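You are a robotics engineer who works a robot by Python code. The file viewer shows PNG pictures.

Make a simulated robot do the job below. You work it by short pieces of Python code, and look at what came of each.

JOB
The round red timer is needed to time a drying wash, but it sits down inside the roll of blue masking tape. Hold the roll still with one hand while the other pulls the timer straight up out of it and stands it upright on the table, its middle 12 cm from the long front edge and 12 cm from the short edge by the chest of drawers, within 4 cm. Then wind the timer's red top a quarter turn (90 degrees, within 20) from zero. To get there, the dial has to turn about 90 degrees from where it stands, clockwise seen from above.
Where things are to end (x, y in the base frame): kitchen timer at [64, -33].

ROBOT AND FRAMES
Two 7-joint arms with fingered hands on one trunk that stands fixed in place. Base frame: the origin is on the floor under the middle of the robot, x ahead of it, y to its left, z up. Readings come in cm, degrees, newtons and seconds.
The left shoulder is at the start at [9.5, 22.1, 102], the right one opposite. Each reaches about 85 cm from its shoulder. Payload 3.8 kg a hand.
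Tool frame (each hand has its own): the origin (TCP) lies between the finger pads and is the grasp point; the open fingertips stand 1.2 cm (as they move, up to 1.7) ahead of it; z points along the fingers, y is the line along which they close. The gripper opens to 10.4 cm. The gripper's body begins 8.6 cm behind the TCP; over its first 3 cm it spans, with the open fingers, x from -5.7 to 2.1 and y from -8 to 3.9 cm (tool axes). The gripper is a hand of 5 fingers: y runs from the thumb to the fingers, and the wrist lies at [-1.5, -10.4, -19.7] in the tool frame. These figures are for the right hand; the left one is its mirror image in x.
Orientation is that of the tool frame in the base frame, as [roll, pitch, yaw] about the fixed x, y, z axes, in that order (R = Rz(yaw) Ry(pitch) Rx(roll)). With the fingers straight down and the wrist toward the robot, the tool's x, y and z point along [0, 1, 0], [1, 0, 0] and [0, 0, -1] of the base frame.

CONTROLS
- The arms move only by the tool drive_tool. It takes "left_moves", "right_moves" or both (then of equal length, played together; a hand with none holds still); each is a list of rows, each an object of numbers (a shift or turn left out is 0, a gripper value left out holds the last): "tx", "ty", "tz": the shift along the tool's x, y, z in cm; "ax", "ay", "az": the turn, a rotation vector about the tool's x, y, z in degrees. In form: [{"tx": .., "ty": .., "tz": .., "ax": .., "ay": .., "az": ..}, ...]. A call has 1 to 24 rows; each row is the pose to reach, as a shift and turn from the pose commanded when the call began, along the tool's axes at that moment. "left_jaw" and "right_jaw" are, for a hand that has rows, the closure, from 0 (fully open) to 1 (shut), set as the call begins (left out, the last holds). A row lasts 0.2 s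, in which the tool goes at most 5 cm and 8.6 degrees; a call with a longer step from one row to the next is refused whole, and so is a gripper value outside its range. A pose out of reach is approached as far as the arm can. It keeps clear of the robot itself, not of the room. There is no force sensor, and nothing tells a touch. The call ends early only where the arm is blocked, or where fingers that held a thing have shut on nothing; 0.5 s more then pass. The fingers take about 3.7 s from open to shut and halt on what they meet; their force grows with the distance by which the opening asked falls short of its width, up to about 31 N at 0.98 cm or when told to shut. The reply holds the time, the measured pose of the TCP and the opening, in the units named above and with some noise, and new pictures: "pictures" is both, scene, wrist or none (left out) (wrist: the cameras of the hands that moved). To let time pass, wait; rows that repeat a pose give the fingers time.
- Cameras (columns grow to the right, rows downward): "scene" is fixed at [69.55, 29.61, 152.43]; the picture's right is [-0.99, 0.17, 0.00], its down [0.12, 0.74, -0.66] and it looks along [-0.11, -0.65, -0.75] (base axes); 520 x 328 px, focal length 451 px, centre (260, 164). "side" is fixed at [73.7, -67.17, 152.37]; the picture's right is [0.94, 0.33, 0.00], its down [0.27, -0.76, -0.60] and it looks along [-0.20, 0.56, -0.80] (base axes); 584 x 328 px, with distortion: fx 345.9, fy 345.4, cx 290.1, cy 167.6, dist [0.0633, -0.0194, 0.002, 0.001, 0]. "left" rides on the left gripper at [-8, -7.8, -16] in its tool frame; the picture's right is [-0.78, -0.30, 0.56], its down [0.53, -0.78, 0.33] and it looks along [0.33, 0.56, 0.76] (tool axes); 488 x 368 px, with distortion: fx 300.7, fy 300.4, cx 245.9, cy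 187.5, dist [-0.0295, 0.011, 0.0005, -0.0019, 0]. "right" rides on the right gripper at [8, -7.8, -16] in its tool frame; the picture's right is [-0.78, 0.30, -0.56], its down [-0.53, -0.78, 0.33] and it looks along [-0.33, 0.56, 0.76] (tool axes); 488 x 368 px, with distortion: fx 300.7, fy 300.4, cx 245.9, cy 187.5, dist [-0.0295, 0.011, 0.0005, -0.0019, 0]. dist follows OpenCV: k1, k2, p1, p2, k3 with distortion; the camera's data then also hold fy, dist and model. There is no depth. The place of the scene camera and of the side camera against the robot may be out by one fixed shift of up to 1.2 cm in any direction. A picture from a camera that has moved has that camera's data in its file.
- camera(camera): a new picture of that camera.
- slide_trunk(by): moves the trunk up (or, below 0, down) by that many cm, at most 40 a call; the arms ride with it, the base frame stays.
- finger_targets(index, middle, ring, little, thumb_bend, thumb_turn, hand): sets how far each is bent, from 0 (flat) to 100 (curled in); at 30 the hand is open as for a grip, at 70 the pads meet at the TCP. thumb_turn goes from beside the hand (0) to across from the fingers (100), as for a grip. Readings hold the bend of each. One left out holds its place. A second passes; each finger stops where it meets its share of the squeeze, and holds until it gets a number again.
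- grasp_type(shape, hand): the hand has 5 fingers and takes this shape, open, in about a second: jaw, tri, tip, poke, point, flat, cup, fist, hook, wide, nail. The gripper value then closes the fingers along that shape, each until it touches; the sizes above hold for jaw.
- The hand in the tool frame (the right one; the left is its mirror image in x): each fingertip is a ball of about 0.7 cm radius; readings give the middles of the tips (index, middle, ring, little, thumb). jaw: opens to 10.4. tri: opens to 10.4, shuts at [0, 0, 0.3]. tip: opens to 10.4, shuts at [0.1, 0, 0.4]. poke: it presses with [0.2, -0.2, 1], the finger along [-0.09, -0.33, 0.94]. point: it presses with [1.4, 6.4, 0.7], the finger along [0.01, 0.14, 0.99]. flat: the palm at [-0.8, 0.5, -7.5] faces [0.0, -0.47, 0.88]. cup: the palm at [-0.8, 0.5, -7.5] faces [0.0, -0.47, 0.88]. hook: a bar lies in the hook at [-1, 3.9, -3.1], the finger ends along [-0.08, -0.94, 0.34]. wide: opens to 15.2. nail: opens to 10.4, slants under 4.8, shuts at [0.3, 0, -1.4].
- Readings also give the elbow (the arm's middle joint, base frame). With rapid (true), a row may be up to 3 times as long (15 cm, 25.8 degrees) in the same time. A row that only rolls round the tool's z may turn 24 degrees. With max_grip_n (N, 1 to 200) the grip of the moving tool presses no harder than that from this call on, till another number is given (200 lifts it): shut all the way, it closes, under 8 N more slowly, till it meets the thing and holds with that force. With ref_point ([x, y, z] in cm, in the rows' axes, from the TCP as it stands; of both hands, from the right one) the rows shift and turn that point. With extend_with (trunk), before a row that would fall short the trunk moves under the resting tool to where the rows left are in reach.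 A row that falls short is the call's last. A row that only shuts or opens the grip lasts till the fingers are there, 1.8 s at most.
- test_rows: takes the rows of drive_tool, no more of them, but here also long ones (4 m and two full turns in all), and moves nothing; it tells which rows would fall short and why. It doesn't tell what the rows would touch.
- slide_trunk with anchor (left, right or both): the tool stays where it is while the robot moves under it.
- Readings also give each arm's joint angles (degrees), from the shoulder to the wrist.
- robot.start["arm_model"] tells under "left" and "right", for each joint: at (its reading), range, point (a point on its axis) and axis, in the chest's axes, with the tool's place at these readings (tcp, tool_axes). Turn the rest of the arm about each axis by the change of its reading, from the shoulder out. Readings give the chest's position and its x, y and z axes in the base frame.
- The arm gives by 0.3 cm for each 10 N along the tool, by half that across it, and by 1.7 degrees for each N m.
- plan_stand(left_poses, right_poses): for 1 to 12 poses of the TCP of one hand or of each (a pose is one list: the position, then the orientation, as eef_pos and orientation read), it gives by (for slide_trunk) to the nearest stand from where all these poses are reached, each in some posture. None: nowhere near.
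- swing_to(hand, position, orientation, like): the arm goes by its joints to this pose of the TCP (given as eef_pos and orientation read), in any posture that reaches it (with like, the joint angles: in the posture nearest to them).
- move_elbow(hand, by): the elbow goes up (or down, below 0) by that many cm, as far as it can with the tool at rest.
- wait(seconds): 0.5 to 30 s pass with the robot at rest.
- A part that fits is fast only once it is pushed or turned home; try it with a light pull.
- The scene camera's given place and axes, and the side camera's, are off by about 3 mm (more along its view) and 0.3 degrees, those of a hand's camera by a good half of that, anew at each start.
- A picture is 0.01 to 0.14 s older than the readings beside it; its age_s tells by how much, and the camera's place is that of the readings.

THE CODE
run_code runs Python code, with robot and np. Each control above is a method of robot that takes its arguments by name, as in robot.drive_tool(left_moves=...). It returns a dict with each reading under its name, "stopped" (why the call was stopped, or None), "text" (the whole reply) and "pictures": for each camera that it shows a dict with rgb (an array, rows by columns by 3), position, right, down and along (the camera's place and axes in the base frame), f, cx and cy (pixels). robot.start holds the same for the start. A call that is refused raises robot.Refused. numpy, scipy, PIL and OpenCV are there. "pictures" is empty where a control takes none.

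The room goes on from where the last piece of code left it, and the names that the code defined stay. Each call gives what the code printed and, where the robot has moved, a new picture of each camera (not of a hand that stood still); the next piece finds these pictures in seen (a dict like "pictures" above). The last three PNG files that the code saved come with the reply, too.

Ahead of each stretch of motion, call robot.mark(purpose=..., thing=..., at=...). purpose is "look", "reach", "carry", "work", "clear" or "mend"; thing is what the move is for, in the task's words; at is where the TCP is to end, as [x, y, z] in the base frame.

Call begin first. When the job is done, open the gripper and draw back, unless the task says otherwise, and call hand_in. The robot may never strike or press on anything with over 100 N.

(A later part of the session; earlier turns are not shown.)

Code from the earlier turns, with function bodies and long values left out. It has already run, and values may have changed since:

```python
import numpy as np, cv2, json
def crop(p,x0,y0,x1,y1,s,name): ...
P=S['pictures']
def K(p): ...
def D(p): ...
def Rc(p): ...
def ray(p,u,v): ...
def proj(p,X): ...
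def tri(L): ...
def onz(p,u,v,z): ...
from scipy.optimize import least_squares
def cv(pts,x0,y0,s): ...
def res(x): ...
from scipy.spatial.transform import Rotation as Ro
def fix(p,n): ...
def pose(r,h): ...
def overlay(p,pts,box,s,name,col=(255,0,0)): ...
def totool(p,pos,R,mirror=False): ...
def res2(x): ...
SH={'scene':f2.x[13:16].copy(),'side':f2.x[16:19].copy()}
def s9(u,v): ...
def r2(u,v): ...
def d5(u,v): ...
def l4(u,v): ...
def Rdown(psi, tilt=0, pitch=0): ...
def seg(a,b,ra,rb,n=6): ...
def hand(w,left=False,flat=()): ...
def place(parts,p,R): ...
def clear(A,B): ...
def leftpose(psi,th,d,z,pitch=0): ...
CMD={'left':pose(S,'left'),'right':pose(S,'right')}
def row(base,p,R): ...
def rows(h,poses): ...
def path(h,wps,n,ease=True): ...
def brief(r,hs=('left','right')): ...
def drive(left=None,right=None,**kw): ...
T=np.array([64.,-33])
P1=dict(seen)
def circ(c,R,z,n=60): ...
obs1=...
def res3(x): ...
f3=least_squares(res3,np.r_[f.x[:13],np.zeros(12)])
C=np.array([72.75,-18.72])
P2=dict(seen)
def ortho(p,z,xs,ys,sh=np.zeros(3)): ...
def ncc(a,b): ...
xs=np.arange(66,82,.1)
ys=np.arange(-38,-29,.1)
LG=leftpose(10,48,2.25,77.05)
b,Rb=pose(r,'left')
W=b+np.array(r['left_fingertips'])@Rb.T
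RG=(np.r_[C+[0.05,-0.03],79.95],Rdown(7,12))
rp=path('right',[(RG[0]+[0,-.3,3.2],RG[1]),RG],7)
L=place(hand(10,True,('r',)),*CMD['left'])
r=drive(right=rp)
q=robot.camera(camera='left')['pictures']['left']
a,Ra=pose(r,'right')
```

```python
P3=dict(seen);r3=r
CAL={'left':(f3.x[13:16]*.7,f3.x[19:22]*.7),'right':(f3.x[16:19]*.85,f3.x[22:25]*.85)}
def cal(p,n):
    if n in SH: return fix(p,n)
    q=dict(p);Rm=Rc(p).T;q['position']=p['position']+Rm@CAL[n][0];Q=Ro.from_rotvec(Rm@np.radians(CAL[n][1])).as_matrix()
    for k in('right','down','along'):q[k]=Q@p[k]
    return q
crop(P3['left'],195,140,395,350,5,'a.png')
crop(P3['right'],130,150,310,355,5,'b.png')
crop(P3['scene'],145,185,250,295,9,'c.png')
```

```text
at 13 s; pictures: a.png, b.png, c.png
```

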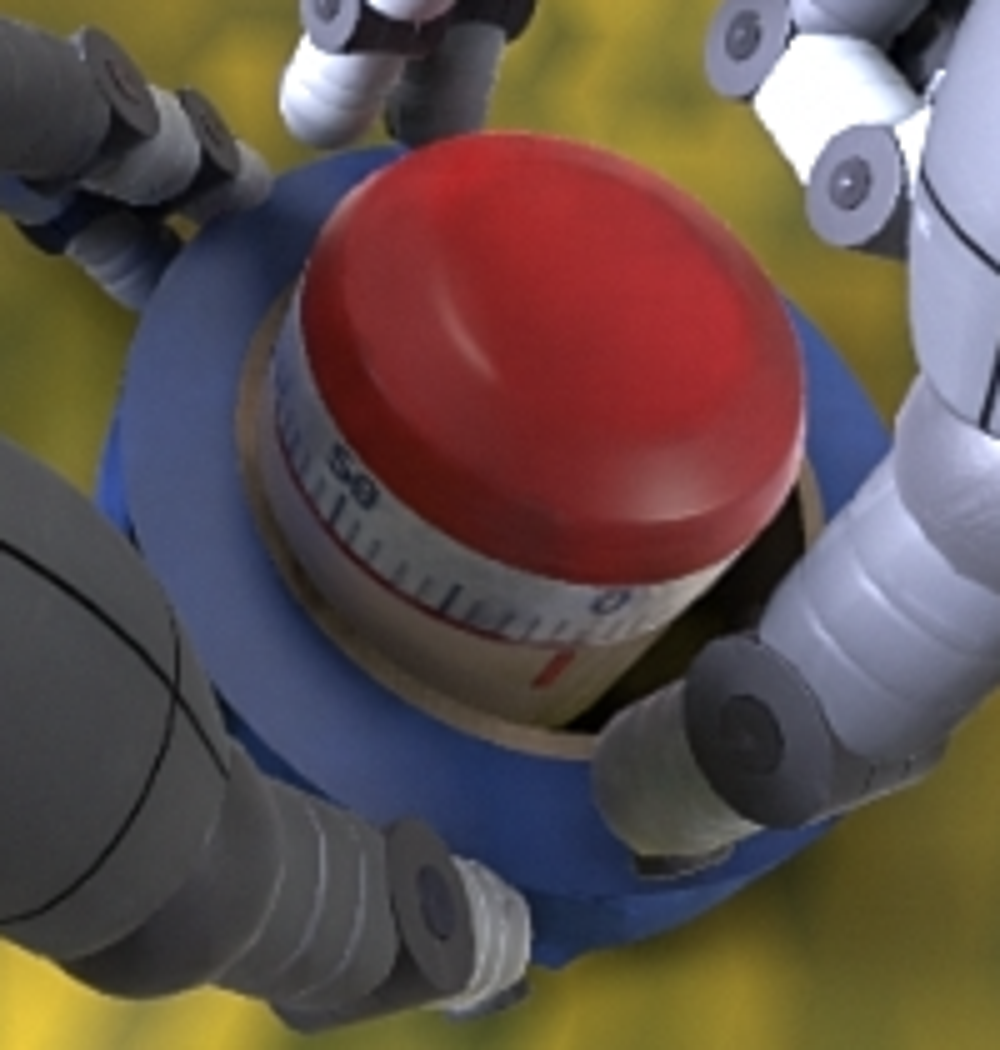

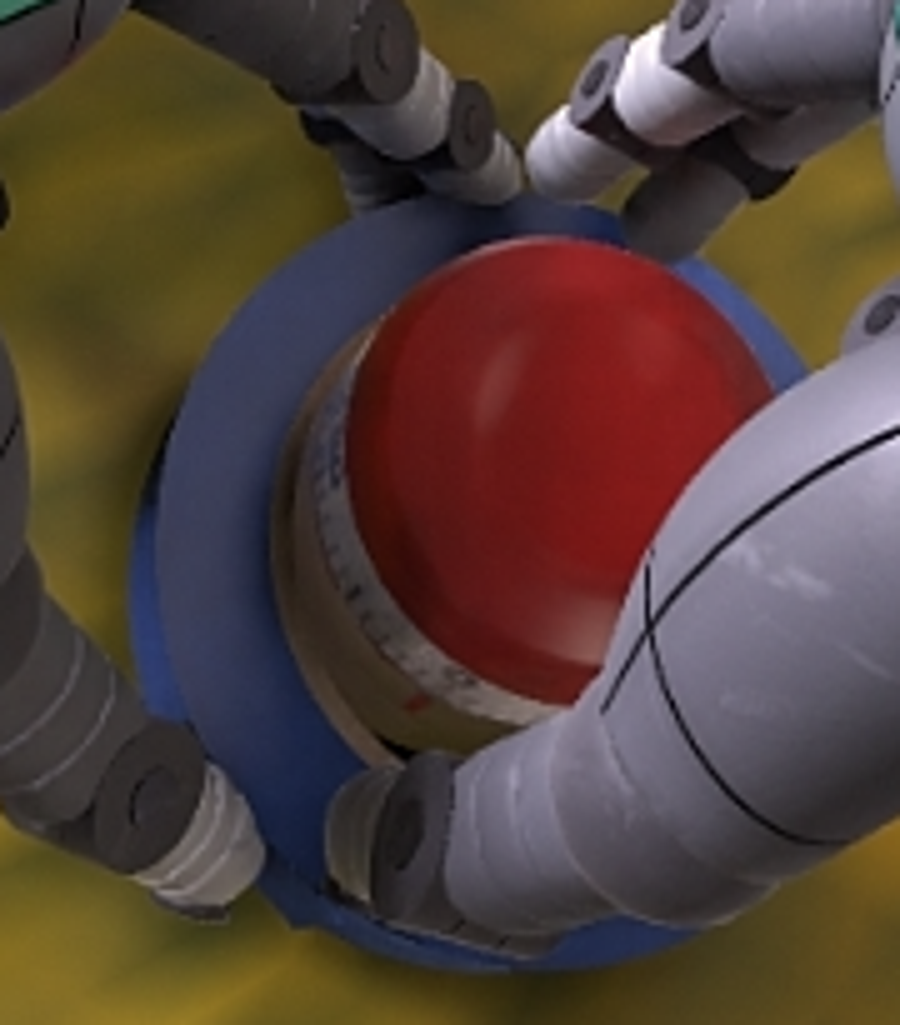

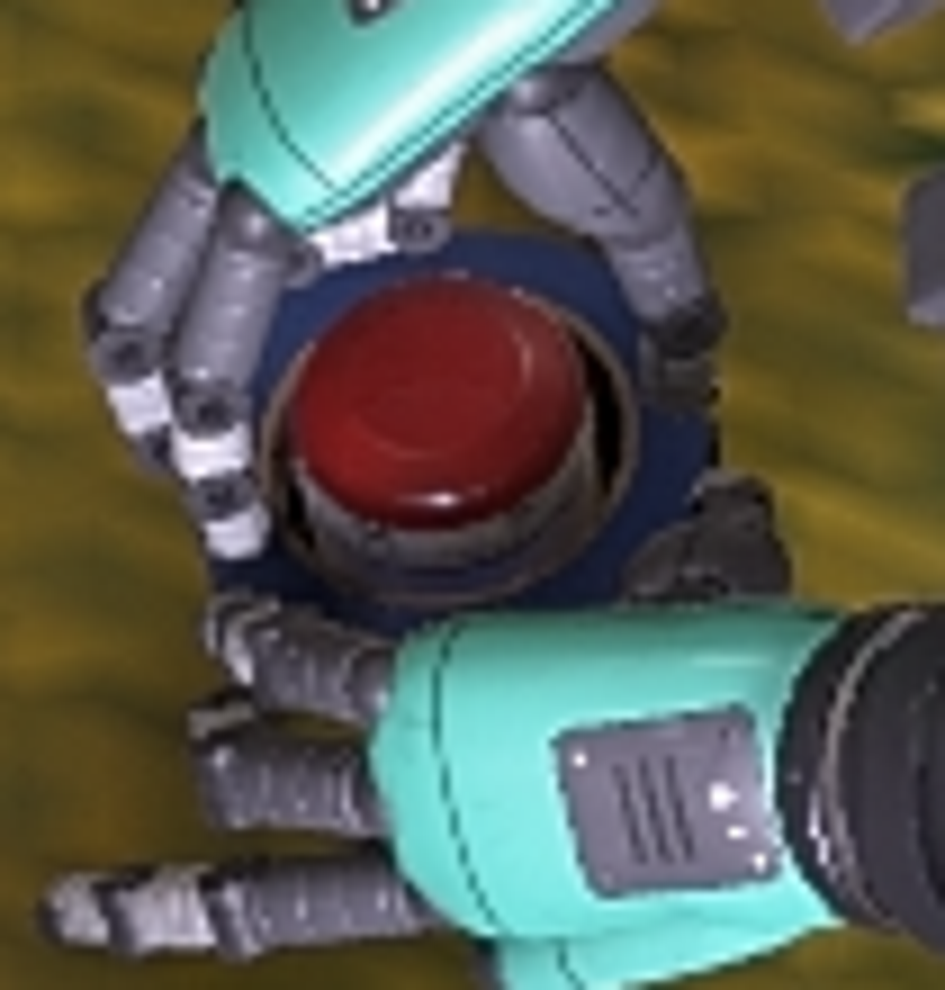

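```python
def fitc(views,R=None,z=None,x0=(72,-19,78,4)):
    def rs(x):
        zz=z if z is not None else x[2];RR=R if R is not None else x[3]
        return [np.linalg.norm(onz(p,u,v,zz)[:2]-x[:2])-RR for p,pts in views for u,v in pts]
    g=least_squares(rs,x0);x=g.x.copy()
    if z is not None:x[2]=z
    if R is not None:x[3]=R
    return x,round(float(np.std(g.fun)),3)
L3=cal(P3['left'],'left');R3=cal(P3['right'],'right')
L1=cal(P1['left'],'left');R1=cal(P1['right'],'right')
for k in('rt','rb','db','wb','tp'):print('before',k,fitc([(L1,obs1['left'][k]),(R1,obs1['right'][k])]))
rt=[(L3,cv([(380,147),(300,168),(200,232),(140,325),(120,430),(135,540),(210,675),(330,795),(540,895),(640,895),(850,375)],195,140,5)),(R3,cv([(420,197),(320,240),(220,330),(165,450),(157,570),(190,720),(340,900),(500,965),(600,965),(690,932),(600,208),(750,300)],130,150,5))]
wb=[(L3,cv([(300,310),(325,410),(390,495),(480,557),(590,583),(680,577)],195,140,5)),(R3,cv([(346,440),(355,520),(400,605),(480,675),(560,706)],130,150,5))]
xr=fitc(rt);xt=fitc(wb,R=3.08);print(xr,xt)
b,Rb=pose(r,'left');W=b+np.array(r['left_fingertips'])@Rb.T;dd=W[:,:2]-xr[0][:2]
print(np.linalg.norm(dd,axis=1),np.degrees(np.arctan2(dd[:,1],dd[:,0])))
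rr=robot.camera(camera='left');print(rr.get('left_fingertips'),rr.get('time_s'))
```

```text
before rt (array([ 72.71, -18.76,  77.94,   5.51]), 0.045)
before rb (array([ 72.78, -18.82,  75.09,   5.53]), 0.043)
before db (array([ 72.7 , -18.73,  78.89,   3.05]), 0.021)
before wb (array([ 72.72, -18.75,  80.28,   3.02]), 0.016)
before tp (array([ 72.84, -18.8 ,  81.08,   1.77]), 0.026)
(array([ 72.83, -19.47,  77.91,   5.45]), 0.121) (array([ 73.07, -18.99,  79.88,   3.08]), 0.087)
[ 5.96  6.26 12.11  9.3   5.59] [ 31.93  43.47  44.78 109.08 162.35]
None None
at 13 s; pictures: none, as the robot has not moved
```

```python
xt=fitc(wb,R=3.03,z=80.25);print(xt,fitc(wb[:1],R=3.03,z=80.25),fitc(wb[1:],R=3.03,z=80.25))
CMD['right']=pose(r,'right')
RG=(np.array([72.85,-18.9,79.9]),RG[1])
robot.mark(purpose='reach',thing='round red timer',at=RG[0].tolist())
r=drive(right=[RG,RG,RG,RG],right_jaw=1.0,max_grip_n=12);brief(r)
q=robot.camera(camera='left')['pictures']['left']
crop(q,195,120,395,350,4,'a.png')
```

```text
(array([ 72.88, -18.84,  80.25,   3.03]), 0.096) (array([ 72.75, -18.89,  80.25,   3.03]), 0.014) (array([ 73.01, -18.75,  80.25,   3.03]), 0.015)
t 14.0 stopped None chest [5.7, 0.05, 103.09]
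left [ 72.41 -16.46  77.14] [179.7, 48.1, 100.0] err [ 0.01  0.05 -0.04] [0. 0. 0.] w 8.99 bend [34.0, 36.0, 0.0, 92.0, 36.0, 97.0] 
  q [82.1, 3.1, -70.6, 58.2, 35.9, -35.9, 89.6] elbow [36.49, 21.02, 90.33] 
  tips [[-0.71, 5.42, 0.45], [1.15, 5.11, 0.47], [3.17, 9.85, -2.34], [3.32, -1.55, -5.31], [-0.11, -5.15, 0.25]] 
  world [[77.89, -16.29, 77.39], [77.37, -15.14, 75.99], [81.42, -10.91, 76.38], [69.79, -10.66, 78.21], [67.39, -17.63, 77.04]]
right [ 72.83 -18.91  79.89] [-179.9, -12.0, 97.0] err [-0.02 -0.01 -0.01] [-0.01  0.1   0.02] w 5.76 bend [48.0, 47.0, 95.0, 96.0, 48.0, 100.0] 
  q [-52.3, 145.2, 49.7, 71.1, 112.4, -31.7, 25.3] elbow [33.72, -37.07, 109.14] 
  tips [[0.82, 3.47, 0.45], [-0.84, 3.65, 0.4], [-2.5, -0.73, -5.49], [-3.61, -0.8, -6.22], [0.09, -3.64, 0.4]] 
  world [[76.16, -17.6, 79.61], [76.54, -19.2, 79.32], [72.55, -22.56, 84.74], [72.63, -23.79, 85.22], [69.2, -19.19, 79.52]]
at 14 s; pictures: scene, right, side, a.png
```

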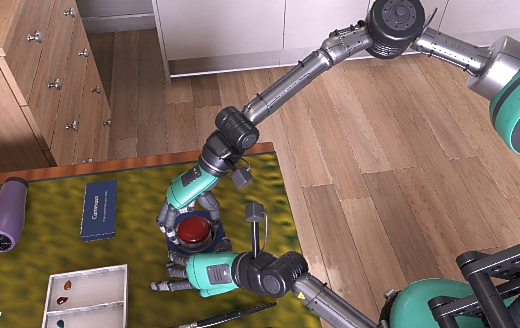

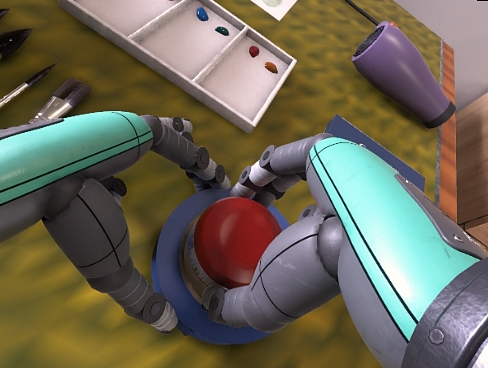

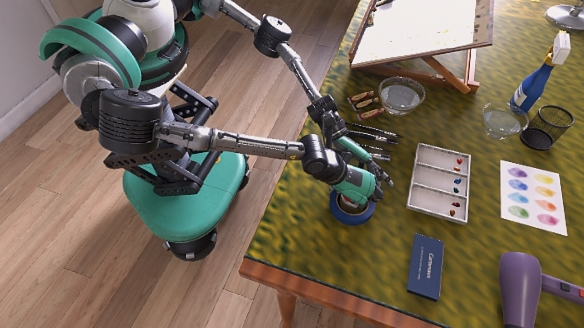

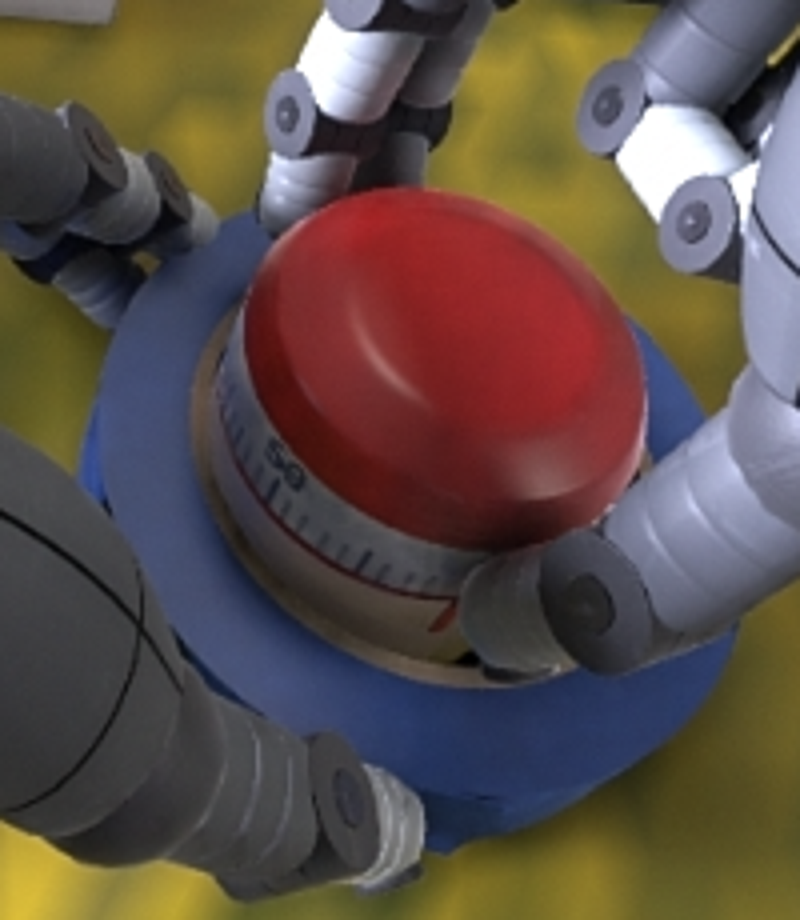

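```python
r4=r;P4=dict(seen);P4['left']=q
UP=(RG[0]+[0,0,5.5],RG[1])
robot.mark(purpose='work',thing='round red timer',at=UP[0].tolist())
r=drive(right=path('right',[UP],7));brief(r)
q=robot.camera(camera='left')['pictures']['left']
crop(q,170,0,488,368,3,'a.png')
```

```text
t 15.9 stopped None chest [5.7, 0.05, 103.09]
left [ 72.42 -16.47  77.14] [179.7, 48.1, 100.0] err [ 0.02  0.04 -0.04] [0. 0. 0.] w 8.98 bend [34.0, 36.0, 0.0, 92.0, 36.0, 97.0] 
  q [82.1, 3.1, -70.6, 58.2, 35.8, -35.9, 89.6] elbow [36.49, 21.02, 90.33] 
  tips [[-0.71, 5.42, 0.45], [1.15, 5.11, 0.47], [3.17, 9.85, -2.34], [3.32, -1.55, -5.31], [-0.13, -5.09, 0.35]] 
  world [[77.9, -16.3, 77.39], [77.38, -15.15, 75.99], [81.43, -10.92, 76.38], [69.8, -10.67, 78.21], [67.47, -17.72, 76.99]]
right [ 73.01 -18.97  85.39] [-179.9, -12.0, 97.0] err [ 0.16 -0.07 -0.01] [-0.01  0.1   0.02] w 5.58 bend [49.0, 48.0, 100.0, 100.0, 49.0, 100.0] 
  q [-47.6, 144.6, 51.8, 71.0, 114.3, -37.9, 24.2] elbow [33.08, -37.13, 111.02] 
  tips [[0.82, 3.47, 0.45], [-0.91, 3.57, 0.45], [-2.47, -0.51, -6.46], [-3.76, -0.56, -7.07], [0.05, -3.49, 0.27]] 
  world [[76.34, -17.66, 85.11], [76.65, -19.32, 84.75], [72.97, -22.76, 91.2], [73.09, -24.15, 91.52], [69.53, -19.29, 85.14]]
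at 16 s; pictures: scene, right, side, a.png
```

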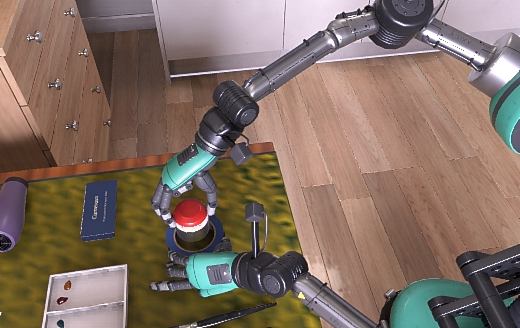

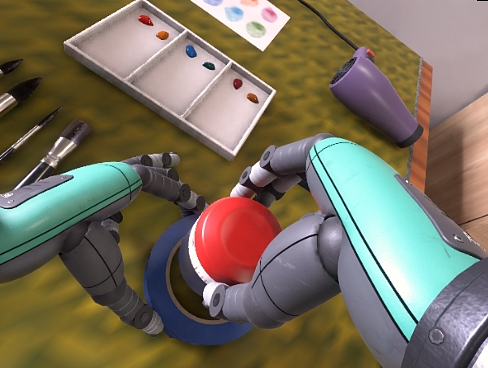

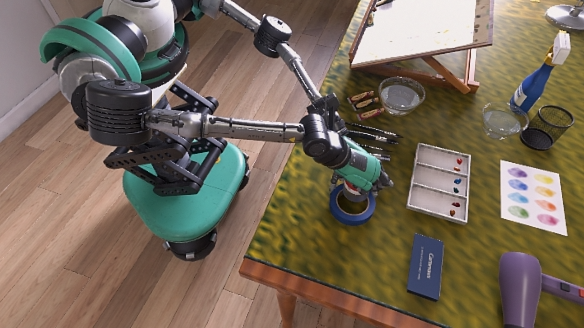

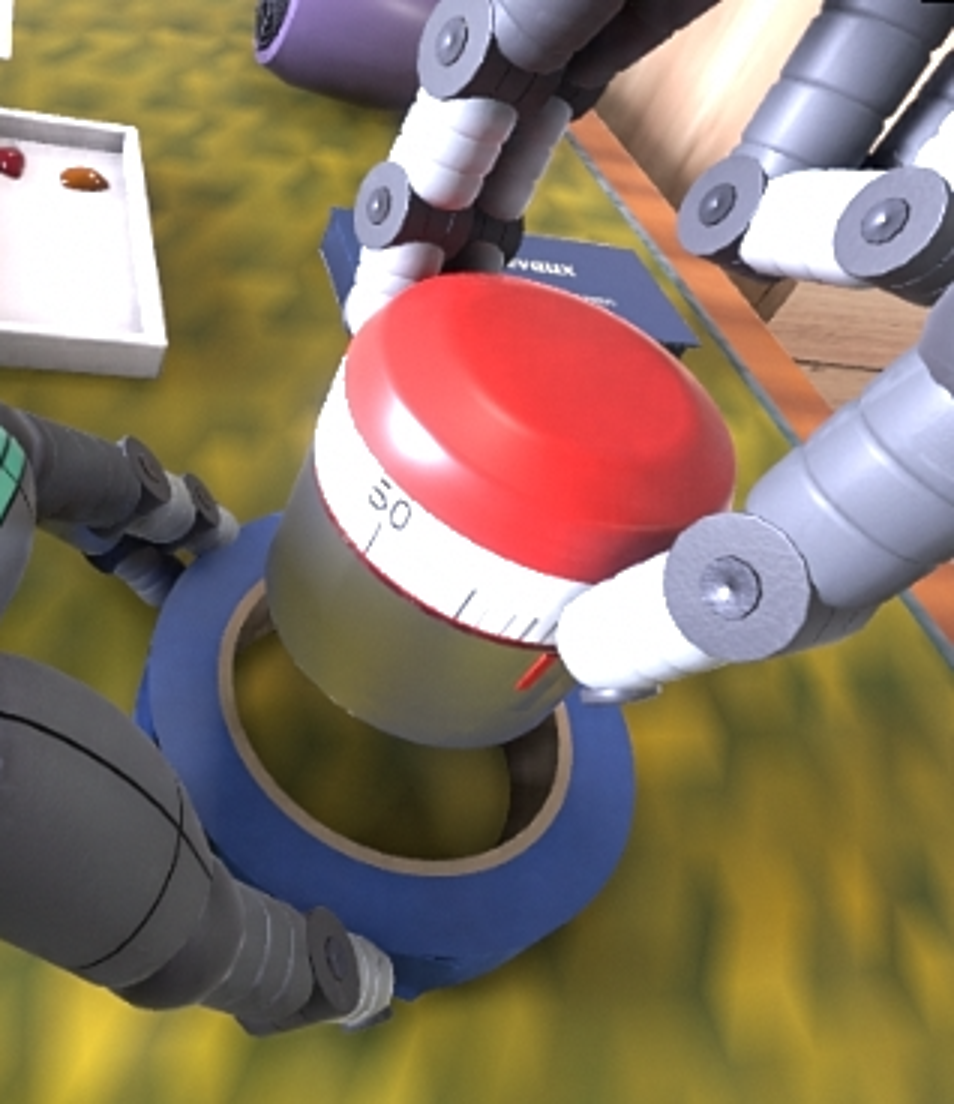

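```python
r5=r;P5=dict(seen);P5['left']=q
L5=cal(q,'left')
def fitpose(views,x0,fixz=None):
    # circles: (radius, height above the dial's lower edge)
    G={'db':(3.06,0),'wb':(3.04,1.42),'bb':(3.04,-3.65),'tp':(1.77,2.3)}
    def rs(x):
        n=np.array([x[3],x[4],1]);n/=np.linalg.norm(n);o_=[]
        for p,k,pts in views:
            c=x[:3]+n*G[k][1]
            for u,v in pts:
                o,d=ray(p,u,v);X=o+d*((c-o)@n)/(d@n);o_.append(np.linalg.norm(X-c)-G[k][0])
        return o_
    g=least_squares(rs,np.r_[x0,0,0]);return g.x[:3],np.degrees(g.x[3:]),round(float(np.std(g.fun)),3)
v5=[(L5,'db',cv([(314,465),(328,515),(365,560),(420,604),(490,637),(545,649)],170,0,3)),(L5,'wb',cv([(345,380),(358,435),(400,488),(460,535),(530,570),(585,584)],170,0,3)),(L5,'bb',cv([(268,610),(290,660),(340,708),(400,740),(460,750),(510,740)],170,0,3))]
print(fitpose(v5,[73,-19,84.3]))
L4=cal(P4['left'],'left')
print(fitpose([(L4,'db',cv([(218,400),(235,460),(275,520),(330,568),(400,596),(450,600)],195,120,4)),(L4,'wb',cv([(243,320),(255,390),(310,465),(380,522),(450,546),(500,550)],195,120,4))],[73,-19,78.8]))
crop(P5['right'],170,160,310,340,5,'a.png');crop(P4['right'],170,160,310,340,5,'b.png')
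```

```text
(array([ 72.01, -18.31,  85.68]), array([-6.88,  3.57]), 0.039)
(array([ 72.66, -18.87,  78.72]), array([ 2.43, -2.52]), 0.026)
at 16 s; pictures: a.png, b.png
```

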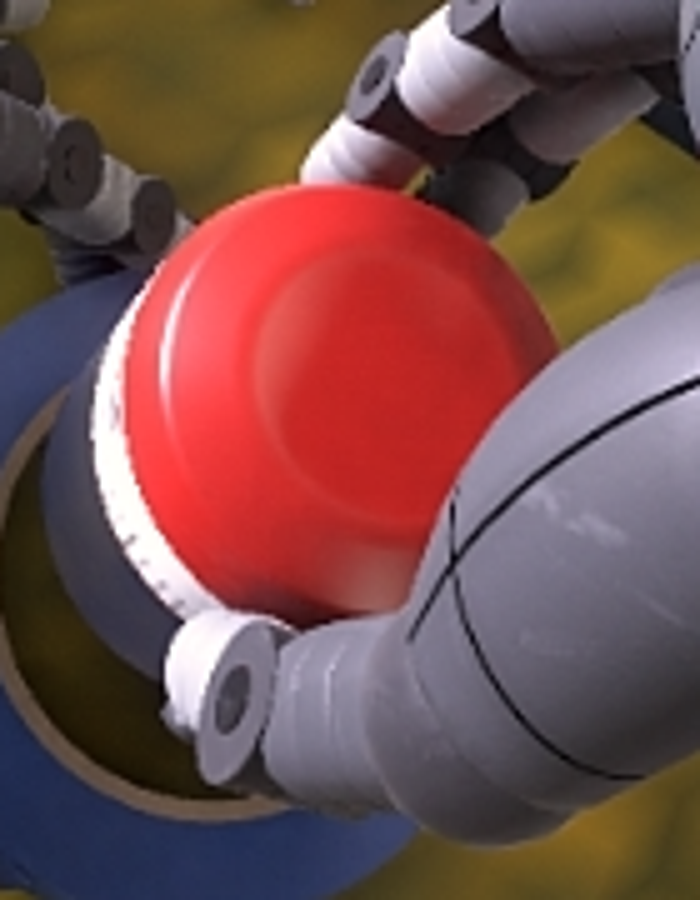

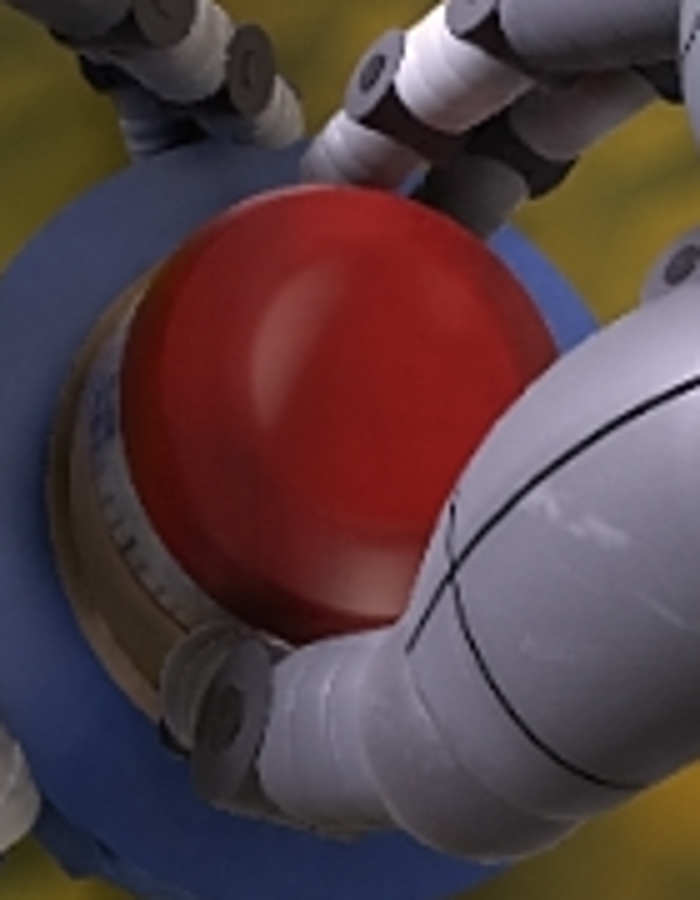

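```python
PL=(np.array([64.0,-33.0,79.85]),RG[1])
robot.mark(purpose='carry',thing='round red timer',at=PL[0].tolist())
rp=path('right',[(np.array([68,-26.8,85.4]),RG[1]),(np.array([64.5,-32.2,83.4]),RG[1]),(PL[0]+[0,0,1.0],RG[1])],11)
rp+=[(PL[0]+[0,0,.45],RG[1]),(PL[0]+[0,0,.15],RG[1]),PL]
r=drive(right=rp);brief(r)
q=robot.camera(camera='left')['pictures']['left']
crop(q,0,0,488,368,2,'a.png')
```

```text
t 18.9 stopped None chest [5.7, 0.04, 103.09]
left [ 72.42 -16.48  77.14] [179.7, 48.1, 100.0] err [ 0.02  0.03 -0.04] [0. 0. 0.] w 8.98 bend [34.0, 36.0, 0.0, 92.0, 36.0, 97.0] 
  q [82.1, 3.1, -70.6, 58.2, 35.8, -36.0, 89.6] elbow [36.34, 20.8, 90.02] 
  tips [[-0.75, 5.32, 0.39], [1.15, 5.11, 0.47], [3.17, 9.85, -2.34], [3.32, -1.55, -5.31], [-0.13, -5.09, 0.35]] 
  world [[77.79, -16.31, 77.46], [77.38, -15.16, 75.99], [81.43, -10.93, 76.38], [69.8, -10.68, 78.21], [67.47, -17.73, 76.99]]
right [ 63.97 -32.95  79.95] [-179.9, -12.0, 97.0] err [-0.03  0.05  0.1 ] [-0.01  0.1   0.02] w 5.58 bend [49.0, 48.0, 100.0, 100.0, 49.0, 100.0] 
  q [-41.7, 117.0, 44.4, 89.3, 108.5, -34.7, 13.1] elbow [23.75, -47.16, 107.82] 
  tips [[0.82, 3.47, 0.45], [-0.91, 3.57, 0.45], [-2.47, -0.51, -6.46], [-3.76, -0.56, -7.07], [0.05, -3.49, 0.27]] 
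  world [[67.3, -31.64, 79.67], [67.61, -33.3, 79.31], [63.93, -36.74, 85.76], [64.05, -38.13, 86.08], [60.49, -33.27, 79.7]]
at 19 s; pictures: scene, right, side, a.png
```

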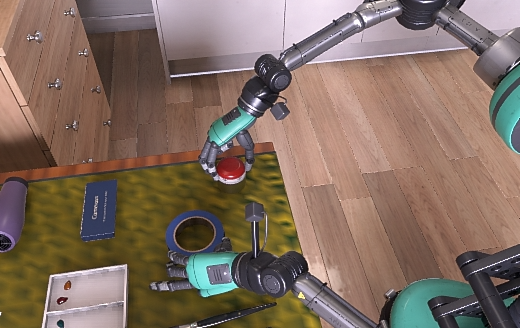

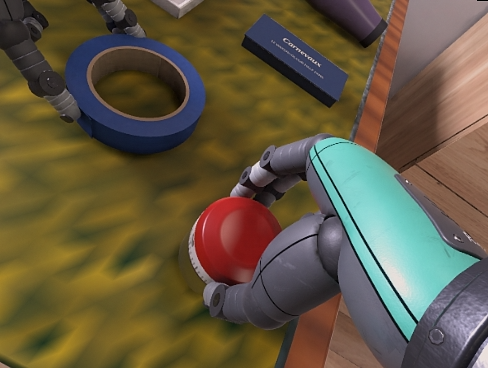

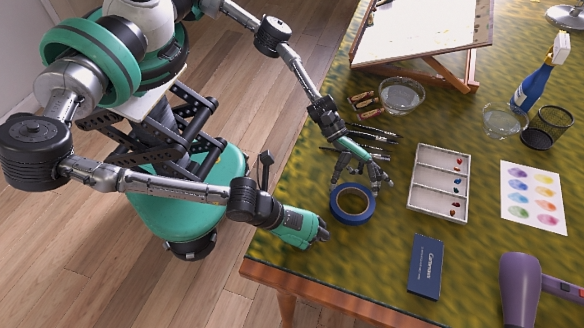

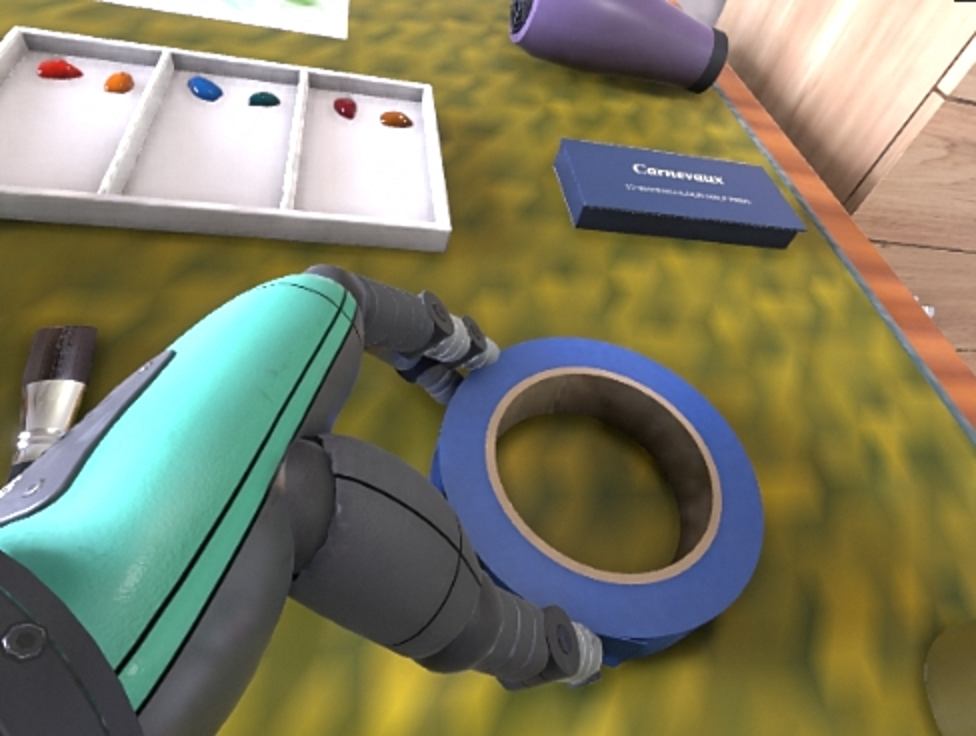

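```python
robot.mark(purpose='clear',thing='round red timer',at=PL[0].tolist())
r=drive(right=[PL],right_jaw=0.22);brief(r,('right',))
for tp,ps,th in(((58,-8,90),-5,20),((56,-8,90),-5,30),((54,-8,90),0,30),((55,-10,88),0,35),((52,-8,90),0,20),((56,-10,88),-5,25)):
    R=Rdown(ps,-th);cp=np.array(tp)+R@[-8,-7.8,-16];c=dict(P['left']);c['position']=cp
    for k,v in(('right',[-.78,-.3,.56]),('down',[.53,-.78,.33]),('along',[.33,.56,.76])):c[k]=R@v
    d=cp[:2]-T
    print(tp,ps,th,cp,proj(c,[[64,-33,78]]),'az',np.degrees(np.arctan2(d[1],d[0])).round(),min(clear(place(hand(13,True,('r',)),np.array(tp),R),place(hand(6),np.r_[T,80],Rdown(a))) for a in range(-50,55,10)))
print(robot.test_rows(right_moves=rows('right',[(np.r_[T,80.1],Rdown(a)) for a in(30,55,30,10,-10,-30,-45)]))['text'])
```

```text
t 20.4 stopped None chest [5.69, 0.05, 103.09]
right [ 64.13 -33.04  80.06] [-179.9, -12.0, 97.0] err [ 0.13 -0.04  0.21] [-0.01  0.1   0.02] w 8.3 bend [39.0, 39.0, 96.0, 97.0, 38.0, 99.0] 
  q [-41.6, 117.0, 44.4, 89.3, 108.5, -34.8, 13.2] elbow [23.58, -47.1, 107.72] 
  tips [[0.89, 4.78, 0.45], [-0.83, 4.73, 0.4], [-2.46, -0.64, -5.65], [-3.66, -0.76, -6.29], [-0.01, -4.89, 0.33]] 
  world [[68.76, -31.5, 79.8], [68.91, -33.19, 79.49], [63.94, -36.67, 85.08], [63.98, -37.98, 85.45], [59.27, -33.58, 79.74]]
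(58, -8, 90) -5 20 [ 50.05  -9.36 107.77] [[460.7  129.09]] az 121.0 (np.float64(10.6), 'i', 'cam')
(56, -8, 90) -5 30 [ 48.32  -6.25 107.86] [[419.21 147.54]] az 120.0 (np.float64(11.13), 'i', 'cam')
(54, -8, 90) 0 30 [ 46.2   -6.93 107.86] [[425.56 146.62]] az 124.0 (np.float64(11.85), 'i', 'cam')
(55, -10, 88) 0 35 [ 47.2   -7.38 105.7 ] [[409.42 158.97]] az 123.0 (np.float64(10.97), 'i', 'cam')
(52, -8, 90) 0 20 [ 44.2  -10.05 107.77] [[442.74 104.91]] az 131.0 (np.float64(11.87), 'i', 'cam')
(56, -10, 88) -5 25 [ 48.19  -9.81 105.88] [[423.94 128.41]] az 124.0 (np.float64(9.86), 'i', 'cam')
every row is in reach
right fingertips at the last pose, as now bent (base frame): [[68.0, -35.6, 79.8], [66.8, -36.8, 79.8], [61.8, -34.2, 85.8], [60.9, -35.0, 86.5], [60.6, -29.5, 79.9]]
at 20 s; pictures: scene, right, side
```

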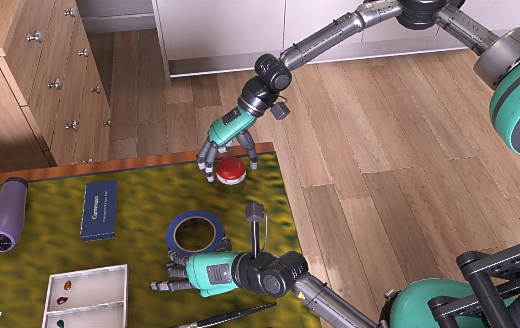

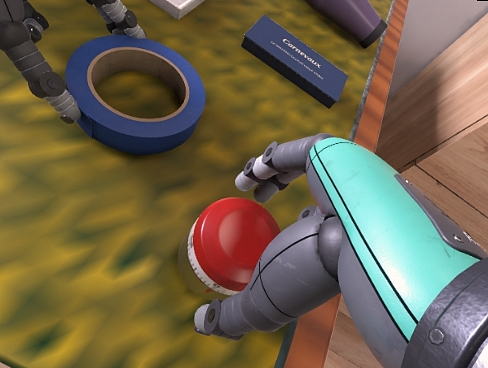

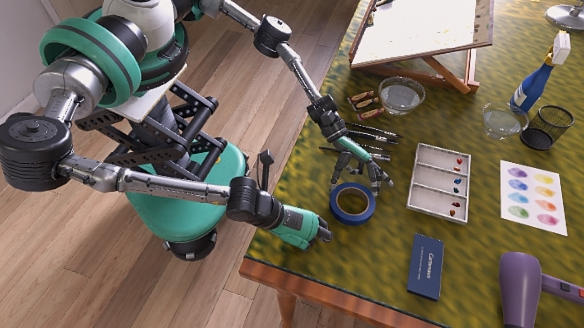

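```python
r6=r;P6=dict(seen)
LB=(np.array([54,-8,90.]),Rdown(2,-28))
robot.mark(purpose='clear',thing='roll of blue masking tape',at=LB[0].tolist())
r=robot.finger_targets(index=26,middle=26,thumb_bend=24,hand='left')
CMD['left']=pose(r,'left');CMD['right']=pose(r,'right')
T=np.array([64.0,-32.95])
WS=(np.r_[T,80.15],Rdown(52))
lp=path('left',[(CMD['left'][0]+[-1.5,2.5,5],Rdown(9,-45)),LB],12)
rp=path('right',[WS],12)
t=robot.test_rows(left_moves=rows('left',lp),right_moves=rows('right',rp))['text'];print(t,r['left_width'])
if t.startswith('every'):
    robot.mark(purpose='reach',thing="timer's red top",at=WS[0].tolist())
    r=drive(lp,rp);brief(r)
```

```text
every row is in reach
left fingertips at the last pose, as now bent (base frame): [[60.3, -8.5, 90.4], [60.3, -7.1, 89.3], [63.7, -3.8, 90.8], [52.3, -2.7, 93.3], [47.7, -8.2, 90.1]]
right fingertips at the last pose, as now bent (base frame): [[66.1, -28.6, 79.7], [67.4, -29.6, 79.7], [65.4, -34.9, 85.7], [66.2, -35.7, 86.3], [60.9, -36.7, 79.8]] 11.07
t 24.6 stopped None chest [5.72, 0.03, 103.4]
left [53.85 -8.13 90.16] [179.8, 28.2, 91.7] err [-0.15 -0.13  0.16] [-0.19 -0.18 -0.21] w 11.18 bend [27.0, 26.0, 0.0, 92.0, 24.0, 97.0] 
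  q [94.0, 26.7, -69.0, 112.7, 49.1, -79.0, 91.9] elbow [36.29, 32.68, 96.91] 
  tips [[-0.69, 6.32, 0.06], [1.13, 6.61, 0.31], [3.17, 9.85, -2.34], [3.32, -1.55, -5.31], [0.09, -6.39, 0.02]] 
  world [[60.19, -8.57, 90.45], [60.43, -7.07, 89.37], [63.57, -3.92, 90.75], [52.12, -2.75, 93.27], [47.46, -8.26, 90.08]]
right [ 63.86 -32.79  79.95] [-179.8, -0.3, 141.9] err [-0.14  0.16 -0.2 ] [ 0.03  0.36 -0.1 ] w 8.3 bend [39.0, 39.0, 95.0, 96.0, 38.0, 99.0] 
  q [-54.7, 121.8, 58.8, 73.7, 133.4, -52.3, -53.4] elbow [26.37, -45.61, 106.17] 
  tips [[0.89, 4.78, 0.45], [-0.8, 4.8, 0.35], [-2.46, -0.64, -5.65], [-3.6, -0.82, -6.21], [-0.01, -4.89, 0.33]] 
  world [[66.11, -28.48, 79.49], [67.45, -29.51, 79.58], [65.44, -34.81, 85.59], [66.23, -35.66, 86.14], [60.85, -36.64, 79.64]]
at 25 s; pictures: scene, right, left, side
```

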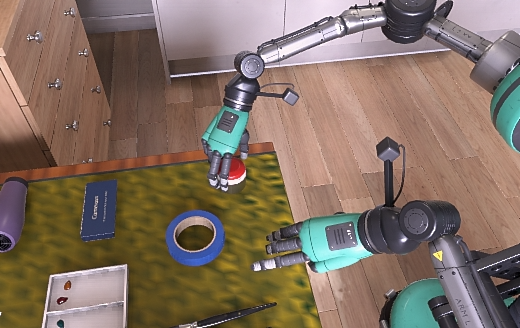

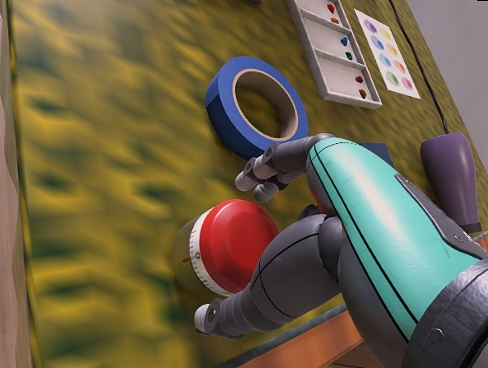

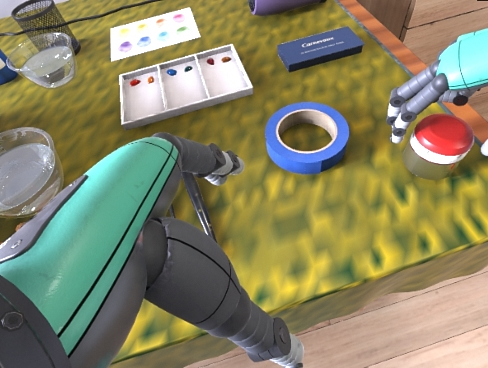

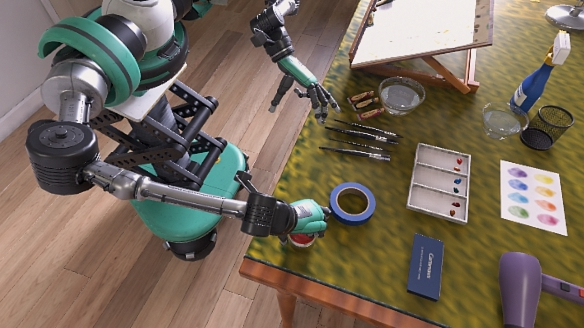

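```python
r7=r;P7=dict(seen)
crop(P7['right'],160,160,310,340,6,'a.png');crop(P7['left'],380,95,480,195,9,'b.png')
```

```text
at 25 s; pictures: a.png, b.png
```

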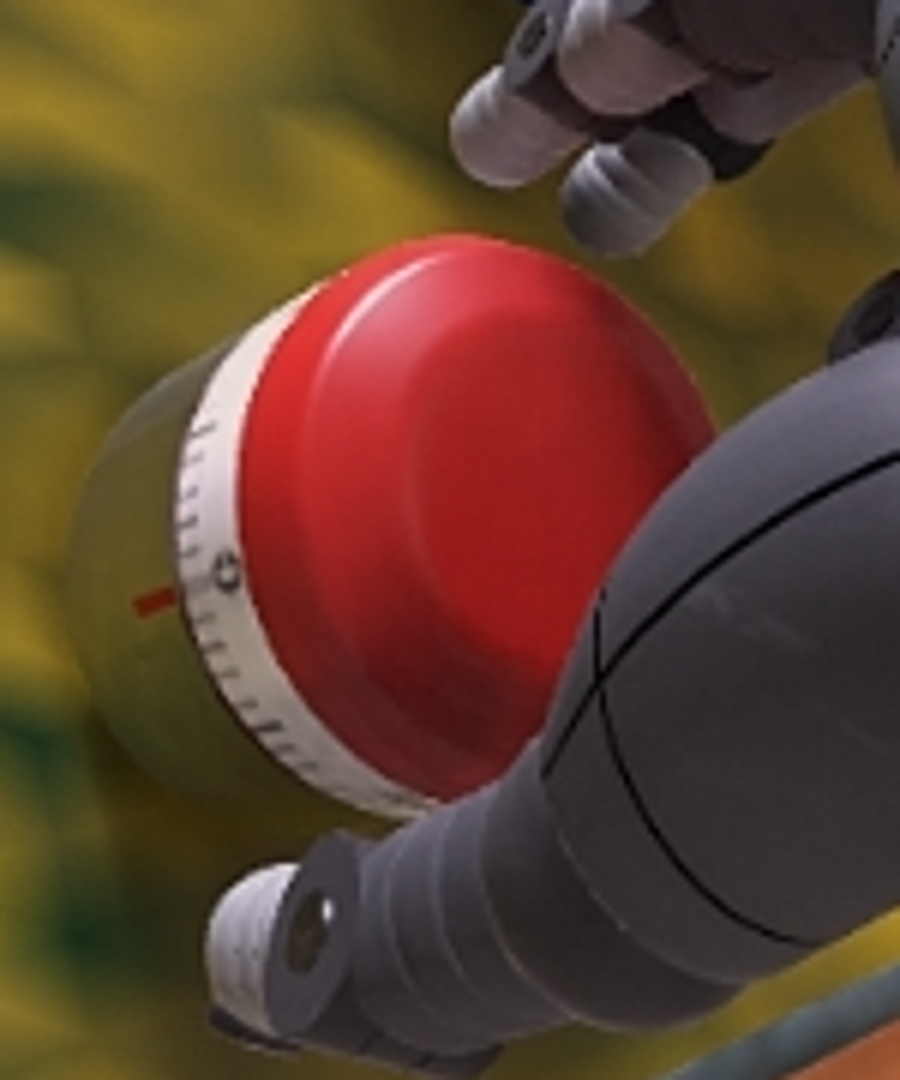

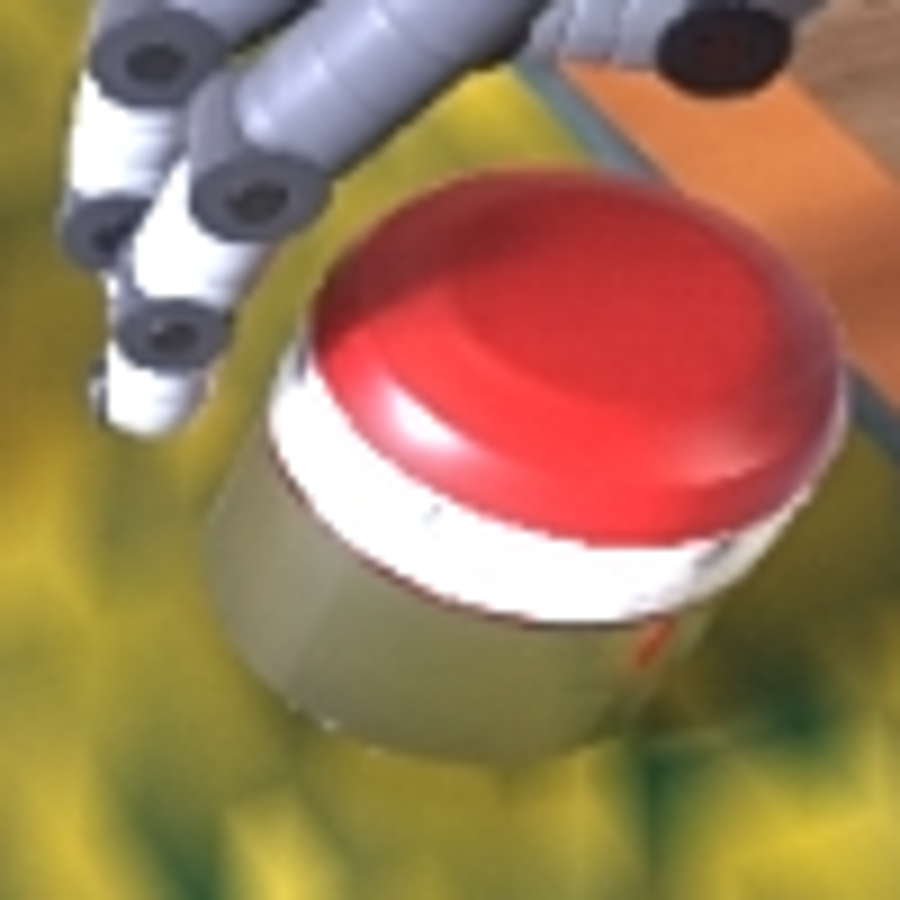

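```python
R7=cal(P7['right'],'right');L7=cal(P7['left'],'left')
wbR=cv([(300,315),(258,385),(238,480),(244,580),(280,690),(345,765),(430,800)],160,160,6)
dbR=cv([(225,360),(188,430),(174,520),(184,620),(230,715),(300,778)],160,160,6)
wbL=cv([(310,350),(350,425),(420,480),(520,527),(620,547),(720,537),(800,470)],380,95,9)
xt=fitc([(R7,wbR)],R=3.03,z=80.25);print(xt,fitc([(R7,dbR)],R=3.05,z=78.85),fitc([(L7,wbL)],R=3.03,z=80.25),fitc([(L7,wbL),(R7,wbR)],x0=(64,-33,80,3)))
def azim(p,u,v,c,R=3.06):
    o,d=ray(p,u,v);e=o[:2]-c;A=d[:2]@d[:2];B=e@d[:2];t=(-B-np.sqrt(max(B*B-A*(e@e-R*R),0)))/A;X=o+t*d
    return round(float(np.degrees(np.arctan2(X[1]-c[1],X[0]-c[0]))%360),1),round(float(X[2]),2)
print('mark',azim(R7,*cv([(155,602)],160,160,6)[0],xt[0][:2]),'zero',azim(R7,*cv([(228,572)],160,160,6)[0],xt[0][:2]),'markL',azim(L7,*cv([(655,642)],380,95,9)[0],fitc([(L7,wbL)],R=3.03,z=80.25)[0][:2]))
T=xt[0][:2].copy()
if np.linalg.norm(T-[64,-33])<.6:
    CMD['right']=pose(r,'right')
    WS=(np.r_[T,80.15],Rdown(52))
    robot.mark(purpose='reach',thing="timer's red top",at=WS[0].tolist())
    r=drive(right=[WS]*6,right_jaw=1.0,max_grip_n=18);brief(r,('right',))
    crop(robot.camera(camera='left')['pictures']['left'],380,95,488,195,9,'a.png')
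```

```text
(array([ 58.71, -33.18,  80.25,   3.03]), 0.819) (array([ 58.43, -32.75,  78.85,   3.05]), 0.646) (array([ 63.96, -32.96,  80.25,   3.03]), 0.059) (array([ 63.92, -33.07,  80.22,   3.11]), 0.103)
mark (188.9, 89.37) zero (188.7, 90.07) markL (184.6, 77.92)
at 25 s; pictures: none, as the robot has not moved
```

```python
X0=(64,-33,80,3)
xt=fitc([(R7,wbR)],R=3.03,z=80.25,x0=X0);print(xt,fitc([(R7,dbR)],R=3.05,z=78.85,x0=X0))
print('mark',azim(R7,*cv([(155,602)],160,160,6)[0],xt[0][:2]),'zero',azim(R7,*cv([(228,572)],160,160,6)[0],xt[0][:2]))
T=.5*xt[0][:2]+.5*np.array([63.96,-32.96]);print(T)
if np.linalg.norm(T-[64,-33])<.6:
    CMD['right']=pose(r,'right')
    WS=(np.r_[T,80.15],Rdown(52))
    robot.mark(purpose='reach',thing="timer's red top",at=WS[0].tolist())
    r=drive(right=[WS]*6,right_jaw=1.0,max_grip_n=18);brief(r,('right',))
    crop(robot.camera(camera='left')['pictures']['left'],380,95,488,195,9,'a.png')
    crop(robot.camera(camera='right')['pictures']['right'],160,160,310,340,6,'b.png')
```

```text
(array([ 63.73, -33.08,  80.25,   3.03]), 0.046) (array([ 63.73, -33.01,  78.85,   3.05]), 0.019)
mark (179.1, 78.26) zero (178.5, 80.05)
[ 63.84 -33.02]
t 27.0 stopped None chest [5.77, 0.01, 103.39]
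right [ 63.91 -33.04  80.37] [180.0, 0.1, 142.0] err [ 0.07 -0.02  0.22] [-0.06 -0.08 -0.  ] w 5.24 bend [50.0, 50.0, 100.0, 100.0, 50.0, 100.0] 
  q [-54.2, 121.2, 58.8, 74.2, 133.0, -52.2, -53.4] elbow [26.44, -45.53, 106.04] 
  tips [[0.93, 3.24, 0.37], [-1.01, 3.32, 0.41], [-2.46, -0.6, -6.4], [-3.65, -0.71, -6.91], [-0.03, -3.59, 0.21]] 
  world [[65.17, -29.91, 80.0], [66.75, -31.05, 79.96], [65.47, -35.02, 86.77], [66.34, -35.84, 87.29], [61.72, -35.89, 80.16]]
at 27 s; pictures: scene, right, side, a.png, b.png
```

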